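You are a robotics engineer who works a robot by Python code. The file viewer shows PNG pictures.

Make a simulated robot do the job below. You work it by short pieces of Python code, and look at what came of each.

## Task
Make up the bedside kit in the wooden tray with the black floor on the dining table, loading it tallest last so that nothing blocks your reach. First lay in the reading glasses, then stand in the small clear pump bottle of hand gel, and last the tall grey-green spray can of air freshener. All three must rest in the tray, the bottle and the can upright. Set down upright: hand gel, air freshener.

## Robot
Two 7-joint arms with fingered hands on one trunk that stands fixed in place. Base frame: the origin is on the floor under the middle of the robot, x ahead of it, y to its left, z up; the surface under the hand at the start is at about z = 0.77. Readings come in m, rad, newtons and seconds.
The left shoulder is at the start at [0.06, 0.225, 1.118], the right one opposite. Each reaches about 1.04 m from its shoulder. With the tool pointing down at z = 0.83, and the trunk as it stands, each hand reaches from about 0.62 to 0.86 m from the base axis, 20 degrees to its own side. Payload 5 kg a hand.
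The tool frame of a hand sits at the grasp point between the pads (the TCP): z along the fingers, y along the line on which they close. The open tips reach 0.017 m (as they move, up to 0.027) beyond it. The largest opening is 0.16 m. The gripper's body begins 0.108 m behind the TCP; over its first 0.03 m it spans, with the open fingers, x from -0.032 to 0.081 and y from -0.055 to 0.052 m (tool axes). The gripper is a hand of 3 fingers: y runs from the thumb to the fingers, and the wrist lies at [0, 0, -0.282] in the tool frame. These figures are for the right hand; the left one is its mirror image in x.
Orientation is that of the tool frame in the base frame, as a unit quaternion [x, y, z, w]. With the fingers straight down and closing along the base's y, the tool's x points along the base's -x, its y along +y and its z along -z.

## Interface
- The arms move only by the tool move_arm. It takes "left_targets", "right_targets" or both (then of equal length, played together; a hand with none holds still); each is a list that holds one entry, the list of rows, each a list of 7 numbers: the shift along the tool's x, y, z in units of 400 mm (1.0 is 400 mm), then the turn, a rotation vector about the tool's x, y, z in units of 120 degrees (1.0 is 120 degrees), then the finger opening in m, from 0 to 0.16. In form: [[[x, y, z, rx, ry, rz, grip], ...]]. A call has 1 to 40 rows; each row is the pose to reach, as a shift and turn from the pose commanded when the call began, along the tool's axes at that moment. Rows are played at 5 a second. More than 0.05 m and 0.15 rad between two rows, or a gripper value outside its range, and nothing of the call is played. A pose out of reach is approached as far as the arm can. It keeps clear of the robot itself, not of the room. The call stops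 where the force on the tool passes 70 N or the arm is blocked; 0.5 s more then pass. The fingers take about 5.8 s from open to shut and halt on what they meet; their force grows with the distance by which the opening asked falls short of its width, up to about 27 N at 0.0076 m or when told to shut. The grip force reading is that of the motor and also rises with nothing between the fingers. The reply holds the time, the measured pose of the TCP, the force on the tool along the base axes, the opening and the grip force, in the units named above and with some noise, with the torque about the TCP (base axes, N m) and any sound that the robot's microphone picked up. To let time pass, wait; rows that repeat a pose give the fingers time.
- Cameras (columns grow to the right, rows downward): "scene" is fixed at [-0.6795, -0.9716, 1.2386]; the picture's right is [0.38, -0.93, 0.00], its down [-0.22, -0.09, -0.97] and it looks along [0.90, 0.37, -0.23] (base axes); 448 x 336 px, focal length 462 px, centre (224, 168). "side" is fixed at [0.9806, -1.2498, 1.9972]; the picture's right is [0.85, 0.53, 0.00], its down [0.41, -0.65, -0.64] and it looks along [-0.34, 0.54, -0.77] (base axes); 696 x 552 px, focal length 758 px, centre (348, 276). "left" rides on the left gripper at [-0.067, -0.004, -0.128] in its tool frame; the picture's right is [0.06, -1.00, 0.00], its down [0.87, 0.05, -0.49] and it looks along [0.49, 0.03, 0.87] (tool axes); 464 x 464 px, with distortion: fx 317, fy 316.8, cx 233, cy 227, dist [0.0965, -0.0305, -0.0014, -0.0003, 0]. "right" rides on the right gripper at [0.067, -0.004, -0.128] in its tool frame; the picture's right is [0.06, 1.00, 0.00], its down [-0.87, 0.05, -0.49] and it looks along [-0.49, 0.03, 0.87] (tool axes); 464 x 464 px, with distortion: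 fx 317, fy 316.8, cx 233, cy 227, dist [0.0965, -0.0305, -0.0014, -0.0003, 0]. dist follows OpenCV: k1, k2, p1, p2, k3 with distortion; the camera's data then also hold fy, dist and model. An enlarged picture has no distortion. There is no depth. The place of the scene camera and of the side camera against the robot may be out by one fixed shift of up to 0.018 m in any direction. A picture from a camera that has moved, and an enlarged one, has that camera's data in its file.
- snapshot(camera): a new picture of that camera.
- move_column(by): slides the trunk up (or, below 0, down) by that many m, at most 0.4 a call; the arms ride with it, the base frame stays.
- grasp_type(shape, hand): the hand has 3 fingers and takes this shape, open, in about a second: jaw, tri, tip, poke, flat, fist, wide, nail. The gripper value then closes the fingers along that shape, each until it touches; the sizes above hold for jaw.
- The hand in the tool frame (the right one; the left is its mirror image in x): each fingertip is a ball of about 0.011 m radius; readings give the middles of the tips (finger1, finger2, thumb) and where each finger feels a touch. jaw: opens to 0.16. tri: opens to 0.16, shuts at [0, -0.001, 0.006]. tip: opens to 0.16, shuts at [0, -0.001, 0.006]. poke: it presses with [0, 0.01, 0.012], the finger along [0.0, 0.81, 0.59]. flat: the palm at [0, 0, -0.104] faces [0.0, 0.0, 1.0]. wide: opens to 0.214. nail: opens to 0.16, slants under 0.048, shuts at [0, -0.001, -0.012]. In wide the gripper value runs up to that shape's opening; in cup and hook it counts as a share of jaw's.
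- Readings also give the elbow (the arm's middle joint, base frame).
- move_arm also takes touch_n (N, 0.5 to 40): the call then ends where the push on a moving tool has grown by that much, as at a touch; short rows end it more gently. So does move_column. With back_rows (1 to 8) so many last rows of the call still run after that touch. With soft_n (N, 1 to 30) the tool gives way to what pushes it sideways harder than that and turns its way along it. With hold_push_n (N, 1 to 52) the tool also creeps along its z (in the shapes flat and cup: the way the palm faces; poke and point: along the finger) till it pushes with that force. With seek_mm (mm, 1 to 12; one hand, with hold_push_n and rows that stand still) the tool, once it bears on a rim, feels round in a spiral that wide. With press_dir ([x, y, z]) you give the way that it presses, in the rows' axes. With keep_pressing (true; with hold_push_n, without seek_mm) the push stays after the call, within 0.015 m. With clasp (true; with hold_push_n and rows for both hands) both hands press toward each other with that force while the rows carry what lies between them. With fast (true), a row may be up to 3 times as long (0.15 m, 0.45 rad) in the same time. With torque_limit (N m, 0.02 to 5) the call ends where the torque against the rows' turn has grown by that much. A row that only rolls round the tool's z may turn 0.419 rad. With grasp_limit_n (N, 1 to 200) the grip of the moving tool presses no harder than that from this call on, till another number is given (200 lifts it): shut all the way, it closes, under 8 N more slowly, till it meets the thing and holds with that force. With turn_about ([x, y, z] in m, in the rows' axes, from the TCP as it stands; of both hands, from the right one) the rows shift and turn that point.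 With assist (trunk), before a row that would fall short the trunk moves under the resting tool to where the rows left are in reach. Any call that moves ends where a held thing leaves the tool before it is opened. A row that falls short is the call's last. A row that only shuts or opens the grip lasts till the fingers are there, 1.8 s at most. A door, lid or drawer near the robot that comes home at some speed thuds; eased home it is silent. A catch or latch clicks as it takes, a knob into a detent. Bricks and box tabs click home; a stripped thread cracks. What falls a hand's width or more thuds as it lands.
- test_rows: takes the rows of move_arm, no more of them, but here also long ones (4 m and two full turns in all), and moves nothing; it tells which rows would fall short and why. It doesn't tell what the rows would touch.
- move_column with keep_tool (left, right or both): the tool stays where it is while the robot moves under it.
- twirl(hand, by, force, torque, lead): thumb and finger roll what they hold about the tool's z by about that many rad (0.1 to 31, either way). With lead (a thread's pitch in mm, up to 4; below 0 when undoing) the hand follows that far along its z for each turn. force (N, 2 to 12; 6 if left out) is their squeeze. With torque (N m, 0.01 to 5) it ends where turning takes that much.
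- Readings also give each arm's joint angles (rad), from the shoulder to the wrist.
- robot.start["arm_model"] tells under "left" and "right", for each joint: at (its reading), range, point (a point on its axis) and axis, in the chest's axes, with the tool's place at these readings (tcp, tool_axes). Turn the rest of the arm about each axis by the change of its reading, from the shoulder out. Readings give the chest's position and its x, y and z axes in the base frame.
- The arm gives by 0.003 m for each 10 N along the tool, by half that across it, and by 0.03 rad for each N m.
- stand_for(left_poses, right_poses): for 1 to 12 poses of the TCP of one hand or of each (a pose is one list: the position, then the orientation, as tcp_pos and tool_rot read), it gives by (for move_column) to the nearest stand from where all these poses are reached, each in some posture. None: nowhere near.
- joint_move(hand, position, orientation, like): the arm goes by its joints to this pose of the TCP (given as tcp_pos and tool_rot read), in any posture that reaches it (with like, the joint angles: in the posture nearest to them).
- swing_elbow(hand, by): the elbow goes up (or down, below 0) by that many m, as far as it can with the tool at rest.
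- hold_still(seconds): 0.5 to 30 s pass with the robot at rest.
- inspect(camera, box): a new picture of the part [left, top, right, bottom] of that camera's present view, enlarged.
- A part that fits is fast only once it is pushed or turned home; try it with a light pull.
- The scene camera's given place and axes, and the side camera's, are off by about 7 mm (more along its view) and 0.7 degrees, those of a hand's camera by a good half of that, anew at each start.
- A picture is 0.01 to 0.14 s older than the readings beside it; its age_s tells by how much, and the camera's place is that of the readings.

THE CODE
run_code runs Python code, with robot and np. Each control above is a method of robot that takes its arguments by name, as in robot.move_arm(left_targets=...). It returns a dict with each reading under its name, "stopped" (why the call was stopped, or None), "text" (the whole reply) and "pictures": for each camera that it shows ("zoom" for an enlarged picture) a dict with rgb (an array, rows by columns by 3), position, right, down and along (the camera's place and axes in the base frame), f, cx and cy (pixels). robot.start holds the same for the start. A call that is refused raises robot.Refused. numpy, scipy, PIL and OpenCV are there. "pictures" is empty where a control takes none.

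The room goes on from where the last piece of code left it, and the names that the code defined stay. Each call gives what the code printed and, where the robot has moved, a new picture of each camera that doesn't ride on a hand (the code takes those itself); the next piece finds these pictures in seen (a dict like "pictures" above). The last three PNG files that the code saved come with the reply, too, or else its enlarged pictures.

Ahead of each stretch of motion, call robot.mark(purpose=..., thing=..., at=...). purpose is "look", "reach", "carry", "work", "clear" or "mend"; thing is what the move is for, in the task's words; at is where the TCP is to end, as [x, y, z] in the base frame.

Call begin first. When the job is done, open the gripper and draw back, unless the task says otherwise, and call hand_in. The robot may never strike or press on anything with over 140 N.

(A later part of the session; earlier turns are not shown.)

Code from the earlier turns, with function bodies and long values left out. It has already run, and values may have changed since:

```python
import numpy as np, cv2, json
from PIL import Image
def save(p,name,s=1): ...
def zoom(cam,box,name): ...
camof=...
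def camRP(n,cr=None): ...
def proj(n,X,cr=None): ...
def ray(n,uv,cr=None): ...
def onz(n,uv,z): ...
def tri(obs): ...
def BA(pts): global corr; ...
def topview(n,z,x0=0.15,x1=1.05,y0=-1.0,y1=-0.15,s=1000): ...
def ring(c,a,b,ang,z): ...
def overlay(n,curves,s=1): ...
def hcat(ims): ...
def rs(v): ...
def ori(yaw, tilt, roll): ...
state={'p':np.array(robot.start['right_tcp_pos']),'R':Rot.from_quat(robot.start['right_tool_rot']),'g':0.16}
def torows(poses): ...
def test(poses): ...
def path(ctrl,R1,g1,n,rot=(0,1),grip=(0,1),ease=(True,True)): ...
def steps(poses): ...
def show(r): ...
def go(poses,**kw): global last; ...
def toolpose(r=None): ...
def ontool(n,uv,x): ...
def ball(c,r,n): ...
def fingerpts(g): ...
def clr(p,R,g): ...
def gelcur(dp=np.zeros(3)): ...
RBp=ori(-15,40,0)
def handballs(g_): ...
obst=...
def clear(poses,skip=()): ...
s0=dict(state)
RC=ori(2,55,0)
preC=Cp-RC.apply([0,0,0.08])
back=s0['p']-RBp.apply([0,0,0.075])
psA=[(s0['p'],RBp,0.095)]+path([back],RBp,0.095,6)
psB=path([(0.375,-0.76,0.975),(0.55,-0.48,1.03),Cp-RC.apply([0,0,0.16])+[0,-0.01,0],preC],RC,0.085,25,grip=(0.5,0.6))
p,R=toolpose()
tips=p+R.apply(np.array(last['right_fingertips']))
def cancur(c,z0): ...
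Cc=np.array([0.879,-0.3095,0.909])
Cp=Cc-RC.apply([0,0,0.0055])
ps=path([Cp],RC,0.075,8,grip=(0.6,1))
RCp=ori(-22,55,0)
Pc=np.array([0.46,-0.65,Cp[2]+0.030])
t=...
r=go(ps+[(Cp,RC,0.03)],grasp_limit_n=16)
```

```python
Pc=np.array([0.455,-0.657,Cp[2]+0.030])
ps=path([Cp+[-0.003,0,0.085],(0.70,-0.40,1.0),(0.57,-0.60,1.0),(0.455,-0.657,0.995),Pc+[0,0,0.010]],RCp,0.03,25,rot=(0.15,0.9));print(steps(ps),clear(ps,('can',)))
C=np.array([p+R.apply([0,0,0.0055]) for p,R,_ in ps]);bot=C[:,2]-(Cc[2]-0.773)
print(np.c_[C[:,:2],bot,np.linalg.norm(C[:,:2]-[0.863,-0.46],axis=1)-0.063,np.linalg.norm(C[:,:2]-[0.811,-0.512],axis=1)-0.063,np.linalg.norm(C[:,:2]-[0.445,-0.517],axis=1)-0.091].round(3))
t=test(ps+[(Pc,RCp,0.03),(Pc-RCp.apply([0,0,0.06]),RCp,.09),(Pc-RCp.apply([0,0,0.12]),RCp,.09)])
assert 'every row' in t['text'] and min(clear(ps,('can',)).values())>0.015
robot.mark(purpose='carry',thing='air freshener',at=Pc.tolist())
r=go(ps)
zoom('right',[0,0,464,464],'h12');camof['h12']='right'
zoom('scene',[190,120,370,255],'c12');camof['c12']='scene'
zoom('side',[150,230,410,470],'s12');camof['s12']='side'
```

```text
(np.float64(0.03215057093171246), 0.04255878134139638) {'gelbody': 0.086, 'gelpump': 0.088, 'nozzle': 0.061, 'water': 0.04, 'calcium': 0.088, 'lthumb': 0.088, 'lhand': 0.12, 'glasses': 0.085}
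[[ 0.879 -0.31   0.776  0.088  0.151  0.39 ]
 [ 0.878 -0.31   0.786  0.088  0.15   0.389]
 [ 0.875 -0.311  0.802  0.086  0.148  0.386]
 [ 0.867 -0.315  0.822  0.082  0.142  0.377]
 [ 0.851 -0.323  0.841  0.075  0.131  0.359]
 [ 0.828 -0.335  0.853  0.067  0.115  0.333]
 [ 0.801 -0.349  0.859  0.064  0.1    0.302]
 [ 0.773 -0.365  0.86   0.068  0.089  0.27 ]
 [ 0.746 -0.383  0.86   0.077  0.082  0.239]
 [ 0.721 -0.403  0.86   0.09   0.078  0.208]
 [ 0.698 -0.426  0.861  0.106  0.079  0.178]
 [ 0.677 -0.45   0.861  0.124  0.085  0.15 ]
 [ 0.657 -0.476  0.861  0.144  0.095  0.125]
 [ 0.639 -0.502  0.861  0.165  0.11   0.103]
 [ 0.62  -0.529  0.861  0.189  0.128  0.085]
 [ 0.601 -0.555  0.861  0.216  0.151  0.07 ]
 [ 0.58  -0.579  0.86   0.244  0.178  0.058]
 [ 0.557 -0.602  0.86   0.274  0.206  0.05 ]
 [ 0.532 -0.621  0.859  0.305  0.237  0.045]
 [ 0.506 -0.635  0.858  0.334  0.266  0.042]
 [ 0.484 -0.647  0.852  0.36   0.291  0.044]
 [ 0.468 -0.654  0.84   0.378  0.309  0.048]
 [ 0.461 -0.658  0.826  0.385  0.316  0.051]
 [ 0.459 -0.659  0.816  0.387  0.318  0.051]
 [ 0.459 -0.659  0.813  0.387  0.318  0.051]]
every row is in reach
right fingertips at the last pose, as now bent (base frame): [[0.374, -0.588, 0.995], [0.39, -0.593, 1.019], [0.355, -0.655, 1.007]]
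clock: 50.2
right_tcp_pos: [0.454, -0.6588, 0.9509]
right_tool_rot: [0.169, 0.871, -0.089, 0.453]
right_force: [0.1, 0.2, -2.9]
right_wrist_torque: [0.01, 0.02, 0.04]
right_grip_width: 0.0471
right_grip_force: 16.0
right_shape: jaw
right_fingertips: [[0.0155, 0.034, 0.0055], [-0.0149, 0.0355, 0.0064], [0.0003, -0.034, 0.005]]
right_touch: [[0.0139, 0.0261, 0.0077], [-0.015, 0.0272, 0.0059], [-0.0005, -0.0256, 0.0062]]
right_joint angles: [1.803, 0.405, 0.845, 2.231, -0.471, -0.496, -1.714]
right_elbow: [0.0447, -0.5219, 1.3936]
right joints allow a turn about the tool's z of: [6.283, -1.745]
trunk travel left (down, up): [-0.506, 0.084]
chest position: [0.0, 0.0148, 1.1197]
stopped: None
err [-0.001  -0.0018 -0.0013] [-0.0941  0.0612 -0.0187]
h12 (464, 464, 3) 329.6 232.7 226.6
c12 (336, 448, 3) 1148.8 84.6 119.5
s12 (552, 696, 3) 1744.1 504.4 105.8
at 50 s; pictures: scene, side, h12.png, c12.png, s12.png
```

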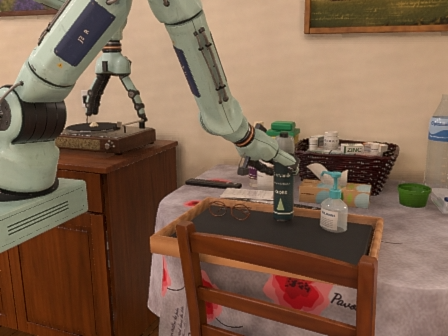

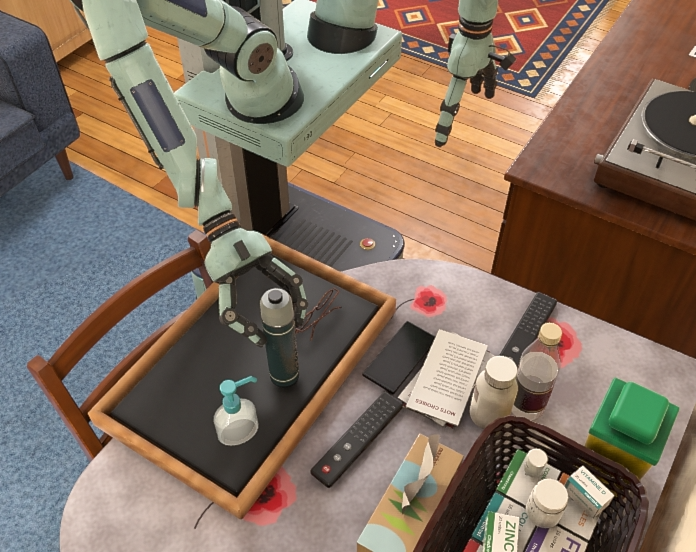

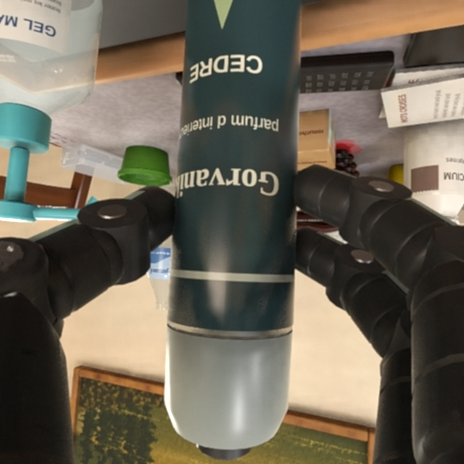

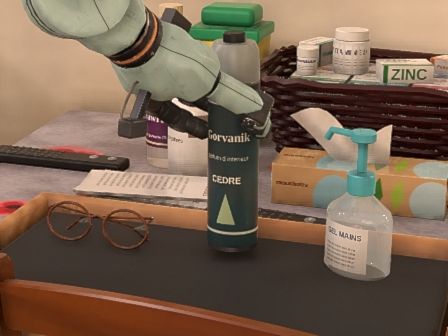

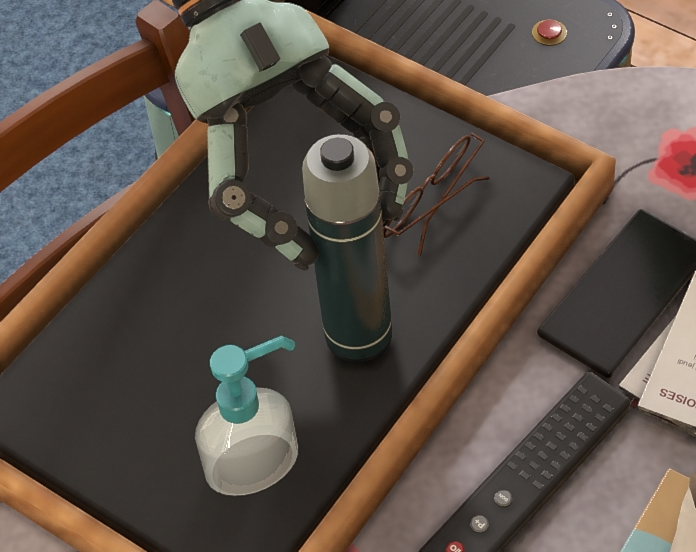

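```python
p0=state['p'].copy()
ps=[(p0-[0,0,d],RCp,0.03) for d in(0.003,0.006,0.008,0.0095,0.011,0.0125,0.014,0.0155,0.017)]
r=go(ps,touch_n=3)
zoom('scene',[190,120,370,255],'c13');camof['c13']='scene'
zoom('side',[150,230,410,470],'s13');camof['s13']='side'
p,R=toolpose();cc=(p+R.apply([0,0,0.0065]))[:2]
Image.fromarray(hcat([overlay(n,cancur(cc,0.805),s) for n,s in(('c13',2),('s13',1.3))])).save('o1.png')
```

```text
clock: 52.0
right_tcp_pos: [0.4541, -0.6578, 0.9413]
right_tool_rot: [0.169, 0.871, -0.09, 0.453]
right_force: [0.7, -0.8, 0.4]
right_wrist_torque: [0.01, 0.02, 0.01]
right_grip_width: 0.0471
right_grip_force: 16.0
right_shape: jaw
right_fingertips: [[0.0155, 0.034, 0.0055], [-0.0145, 0.0353, 0.0058], [0.0003, -0.034, 0.005]]
right_touch: [[0.0136, 0.027, 0.0073], [-0.0149, 0.0273, 0.005], [-0.0006, -0.0252, 0.0059]]
right_joint angles: [1.782, 0.424, 0.817, 2.234, -0.454, -0.517, -1.733]
right_elbow: [0.0457, -0.527, 1.3856]
right joints allow a turn about the tool's z of: [6.283, -1.745]
trunk travel left (down, up): [-0.506, 0.084]
chest position: [-0.0001, 0.0148, 1.1197]
stopped in row 7 (right hand): the force on the tool changed by as much as was asked; the commanded pose now lies on the row's line, as far along as the tool got
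stopped: stopped in row 7 (right hand): the force on the tool changed by as much as was asked; the commanded pose now lies on the row's line, as far along as the tool got
err [-0.0009 -0.0008  0.0061] [-0.1939  0.0805 -0.0706]
c13 (336, 448, 3) 1148.8 84.6 119.5
s13 (552, 696, 3) 1744.1 504.4 105.8
at 52 s; pictures: scene, side, c13.png, s13.png, o1.png
```

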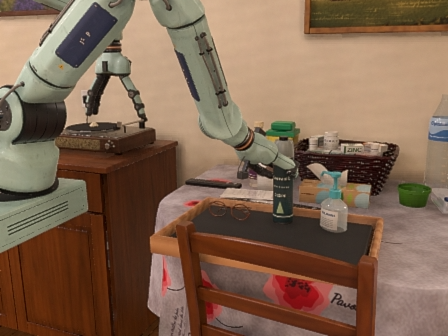

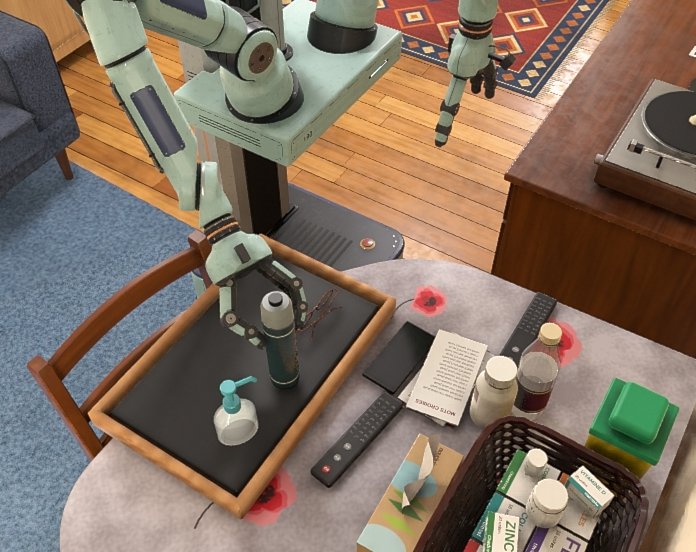

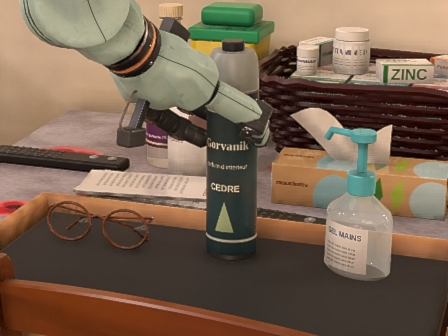

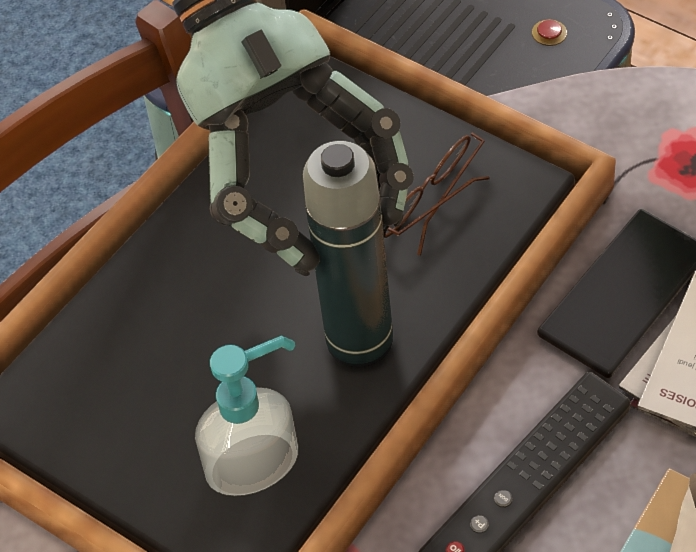

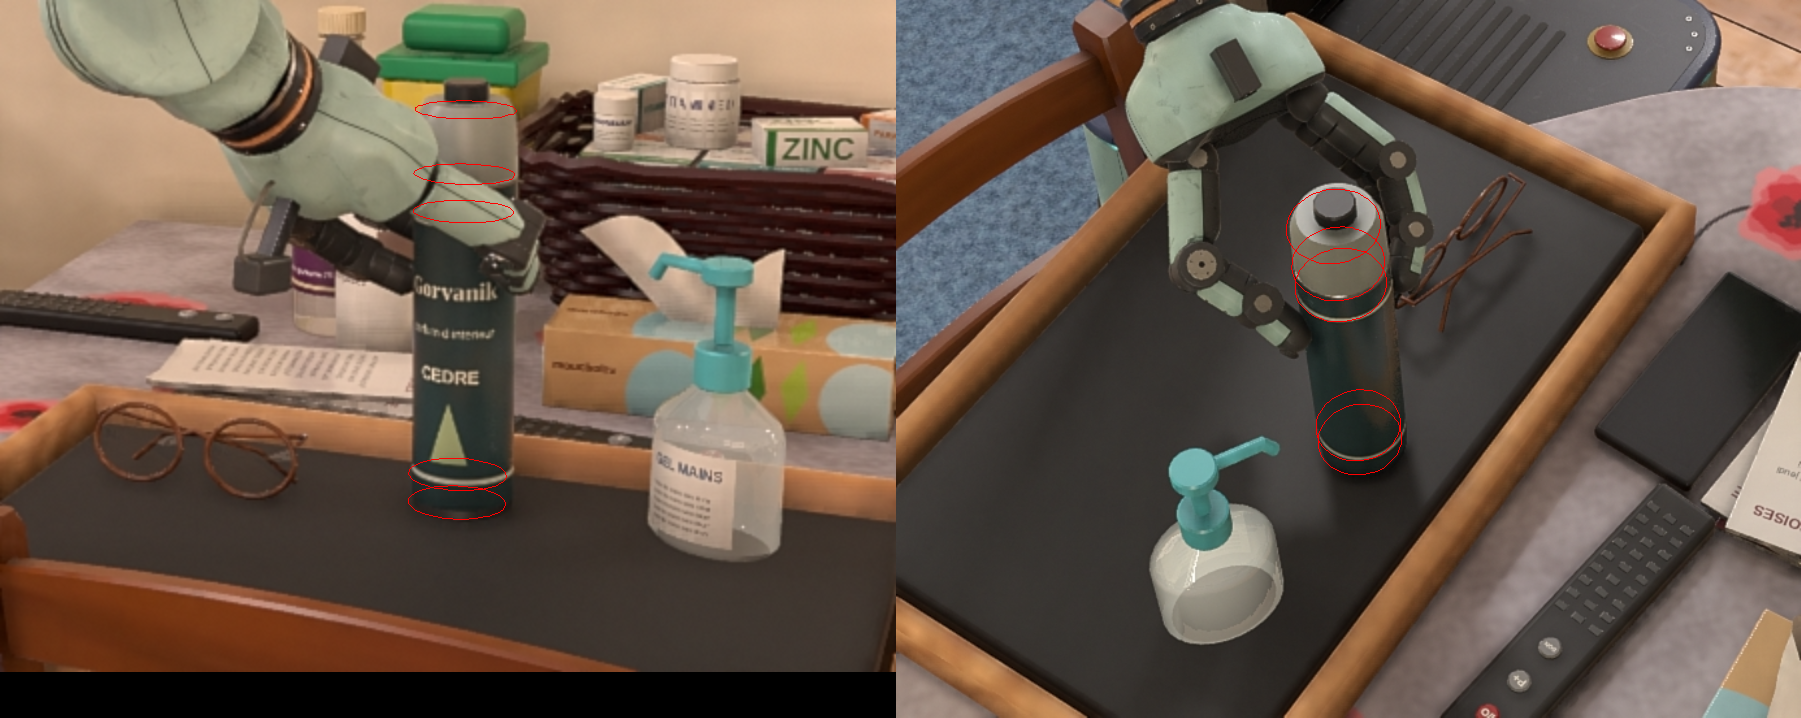

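```python
obst['can']=((0.460,-0.661),0.027,0.80,1.04)
state.update(p=np.array([0.455,-0.657,0.942]),R=RCp,g=0.085);p0=state['p'].copy()
end=np.array([0.365,-0.625,1.06]);Rend=ori(-22,42,0)
ps=[(p0,RCp,0.085)]+path([p0-RCp.apply([0,0,0.09]),end],Rend,0.13,11,rot=(0.3,1));print(steps(ps),clear(ps),clear(ps[-1:]))
t=test(ps)
assert 'every row' in t['text'] and min(clear(ps).values())>0.01
robot.mark(purpose='clear',thing='air freshener',at=end.tolist())
r=go(ps)
zoom('scene',[170,110,400,270],'c14');camof['c14']='scene'
zoom('side',[150,230,410,470],'s14');camof['s14']='side'
a=np.asarray(robot.snapshot(camera='side')['pictures']['side']['rgb']).astype(float);b=np.asarray(robot.start['pictures']['side']['rgb']).astype(float)
Image.fromarray(np.clip(np.abs(a-b)*3,0,255).astype(np.uint8)).save('diff.png')
```

```text
(np.float64(0.01788791695093008), 0.055234602374081974) {'gelbody': 0.061, 'gelpump': 0.065, 'nozzle': 0.042, 'water': 0.357, 'calcium': 0.291, 'can': 0.014, 'lthumb': 0.348, 'lhand': 0.386, 'glasses': 0.066} {'gelbody': 0.191, 'gelpump': 0.161, 'nozzle': 0.16, 'water': 0.422, 'calcium': 0.382, 'can': 0.079, 'lthumb': 0.348, 'lhand': 0.386, 'glasses': 0.18}
every row is in reach
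right fingertips at the last pose, as now bent (base frame): [[0.371, -0.592, 1.045], [0.392, -0.6, 1.065], [0.356, -0.659, 1.055]]
clock: 56.8
right_tcp_pos: [0.3649, -0.6269, 1.0594]
right_tool_rot: [0.178, 0.916, -0.068, 0.354]
right_force: [0.4, 0.3, 0.4]
right_wrist_torque: [0.02, 0.02, -0.02]
right_grip_width: 0.1283
right_grip_force: 0.0
right_shape: jaw
right_fingertips: [[0.0146, 0.0744, 0.0055], [-0.0146, 0.0744, 0.0061], [-0.0001, -0.0769, 0.0049]]
right_joint angles: [1.916, -0.178, 0.695, 2.251, -1.688, -0.623, -0.201]
right_elbow: [0.0996, -0.3319, 1.504]
right joints allow a turn about the tool's z of: [3.142, -2.793]
trunk travel left (down, up): [-0.506, 0.084]
chest position: [-0.0001, 0.0147, 1.1194]
stopped: None
err [-0.0001 -0.0019 -0.0006] [-0.0142 -0.2566  0.0382]
c14 (336, 448, 3) 899.1 105.2 125.1
s14 (552, 696, 3) 1744.1 504.4 105.8
at 57 s; pictures: scene, side, c14.png, s14.png, diff.png
```

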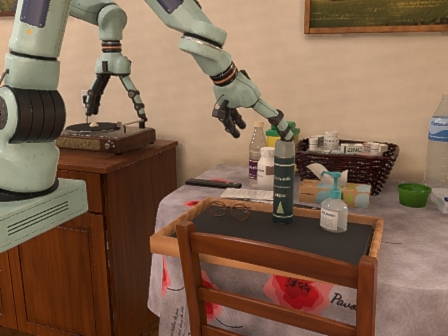

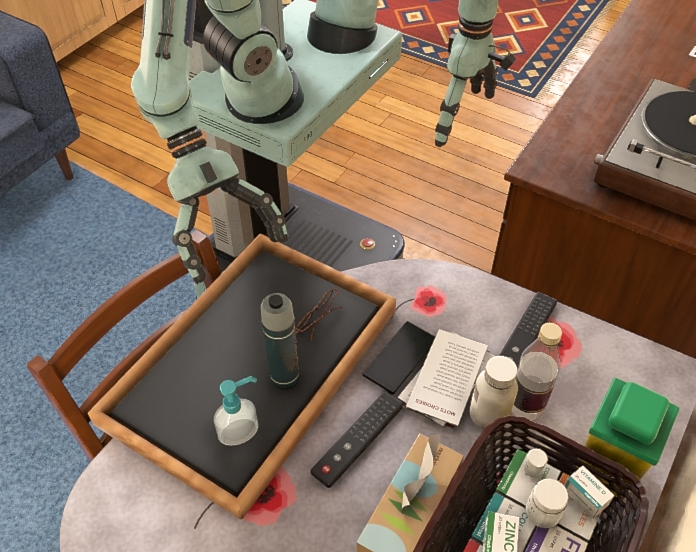

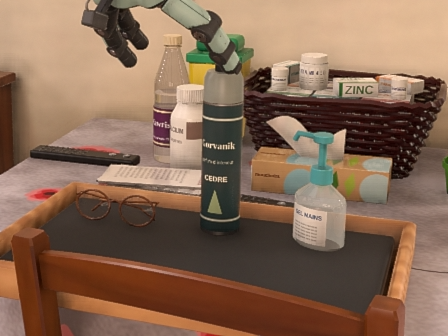

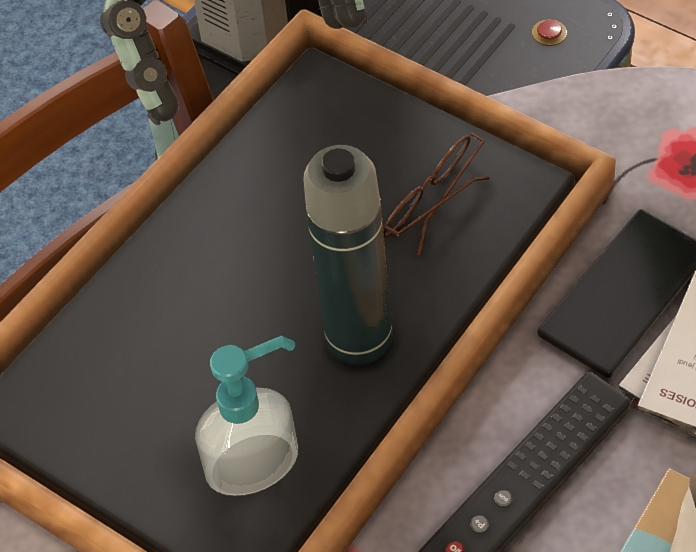

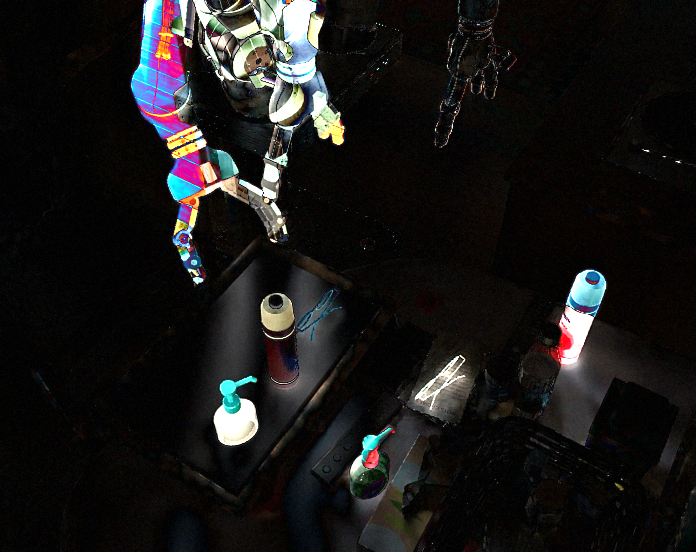

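Request:
hand_in()

```text
Handed in.
```

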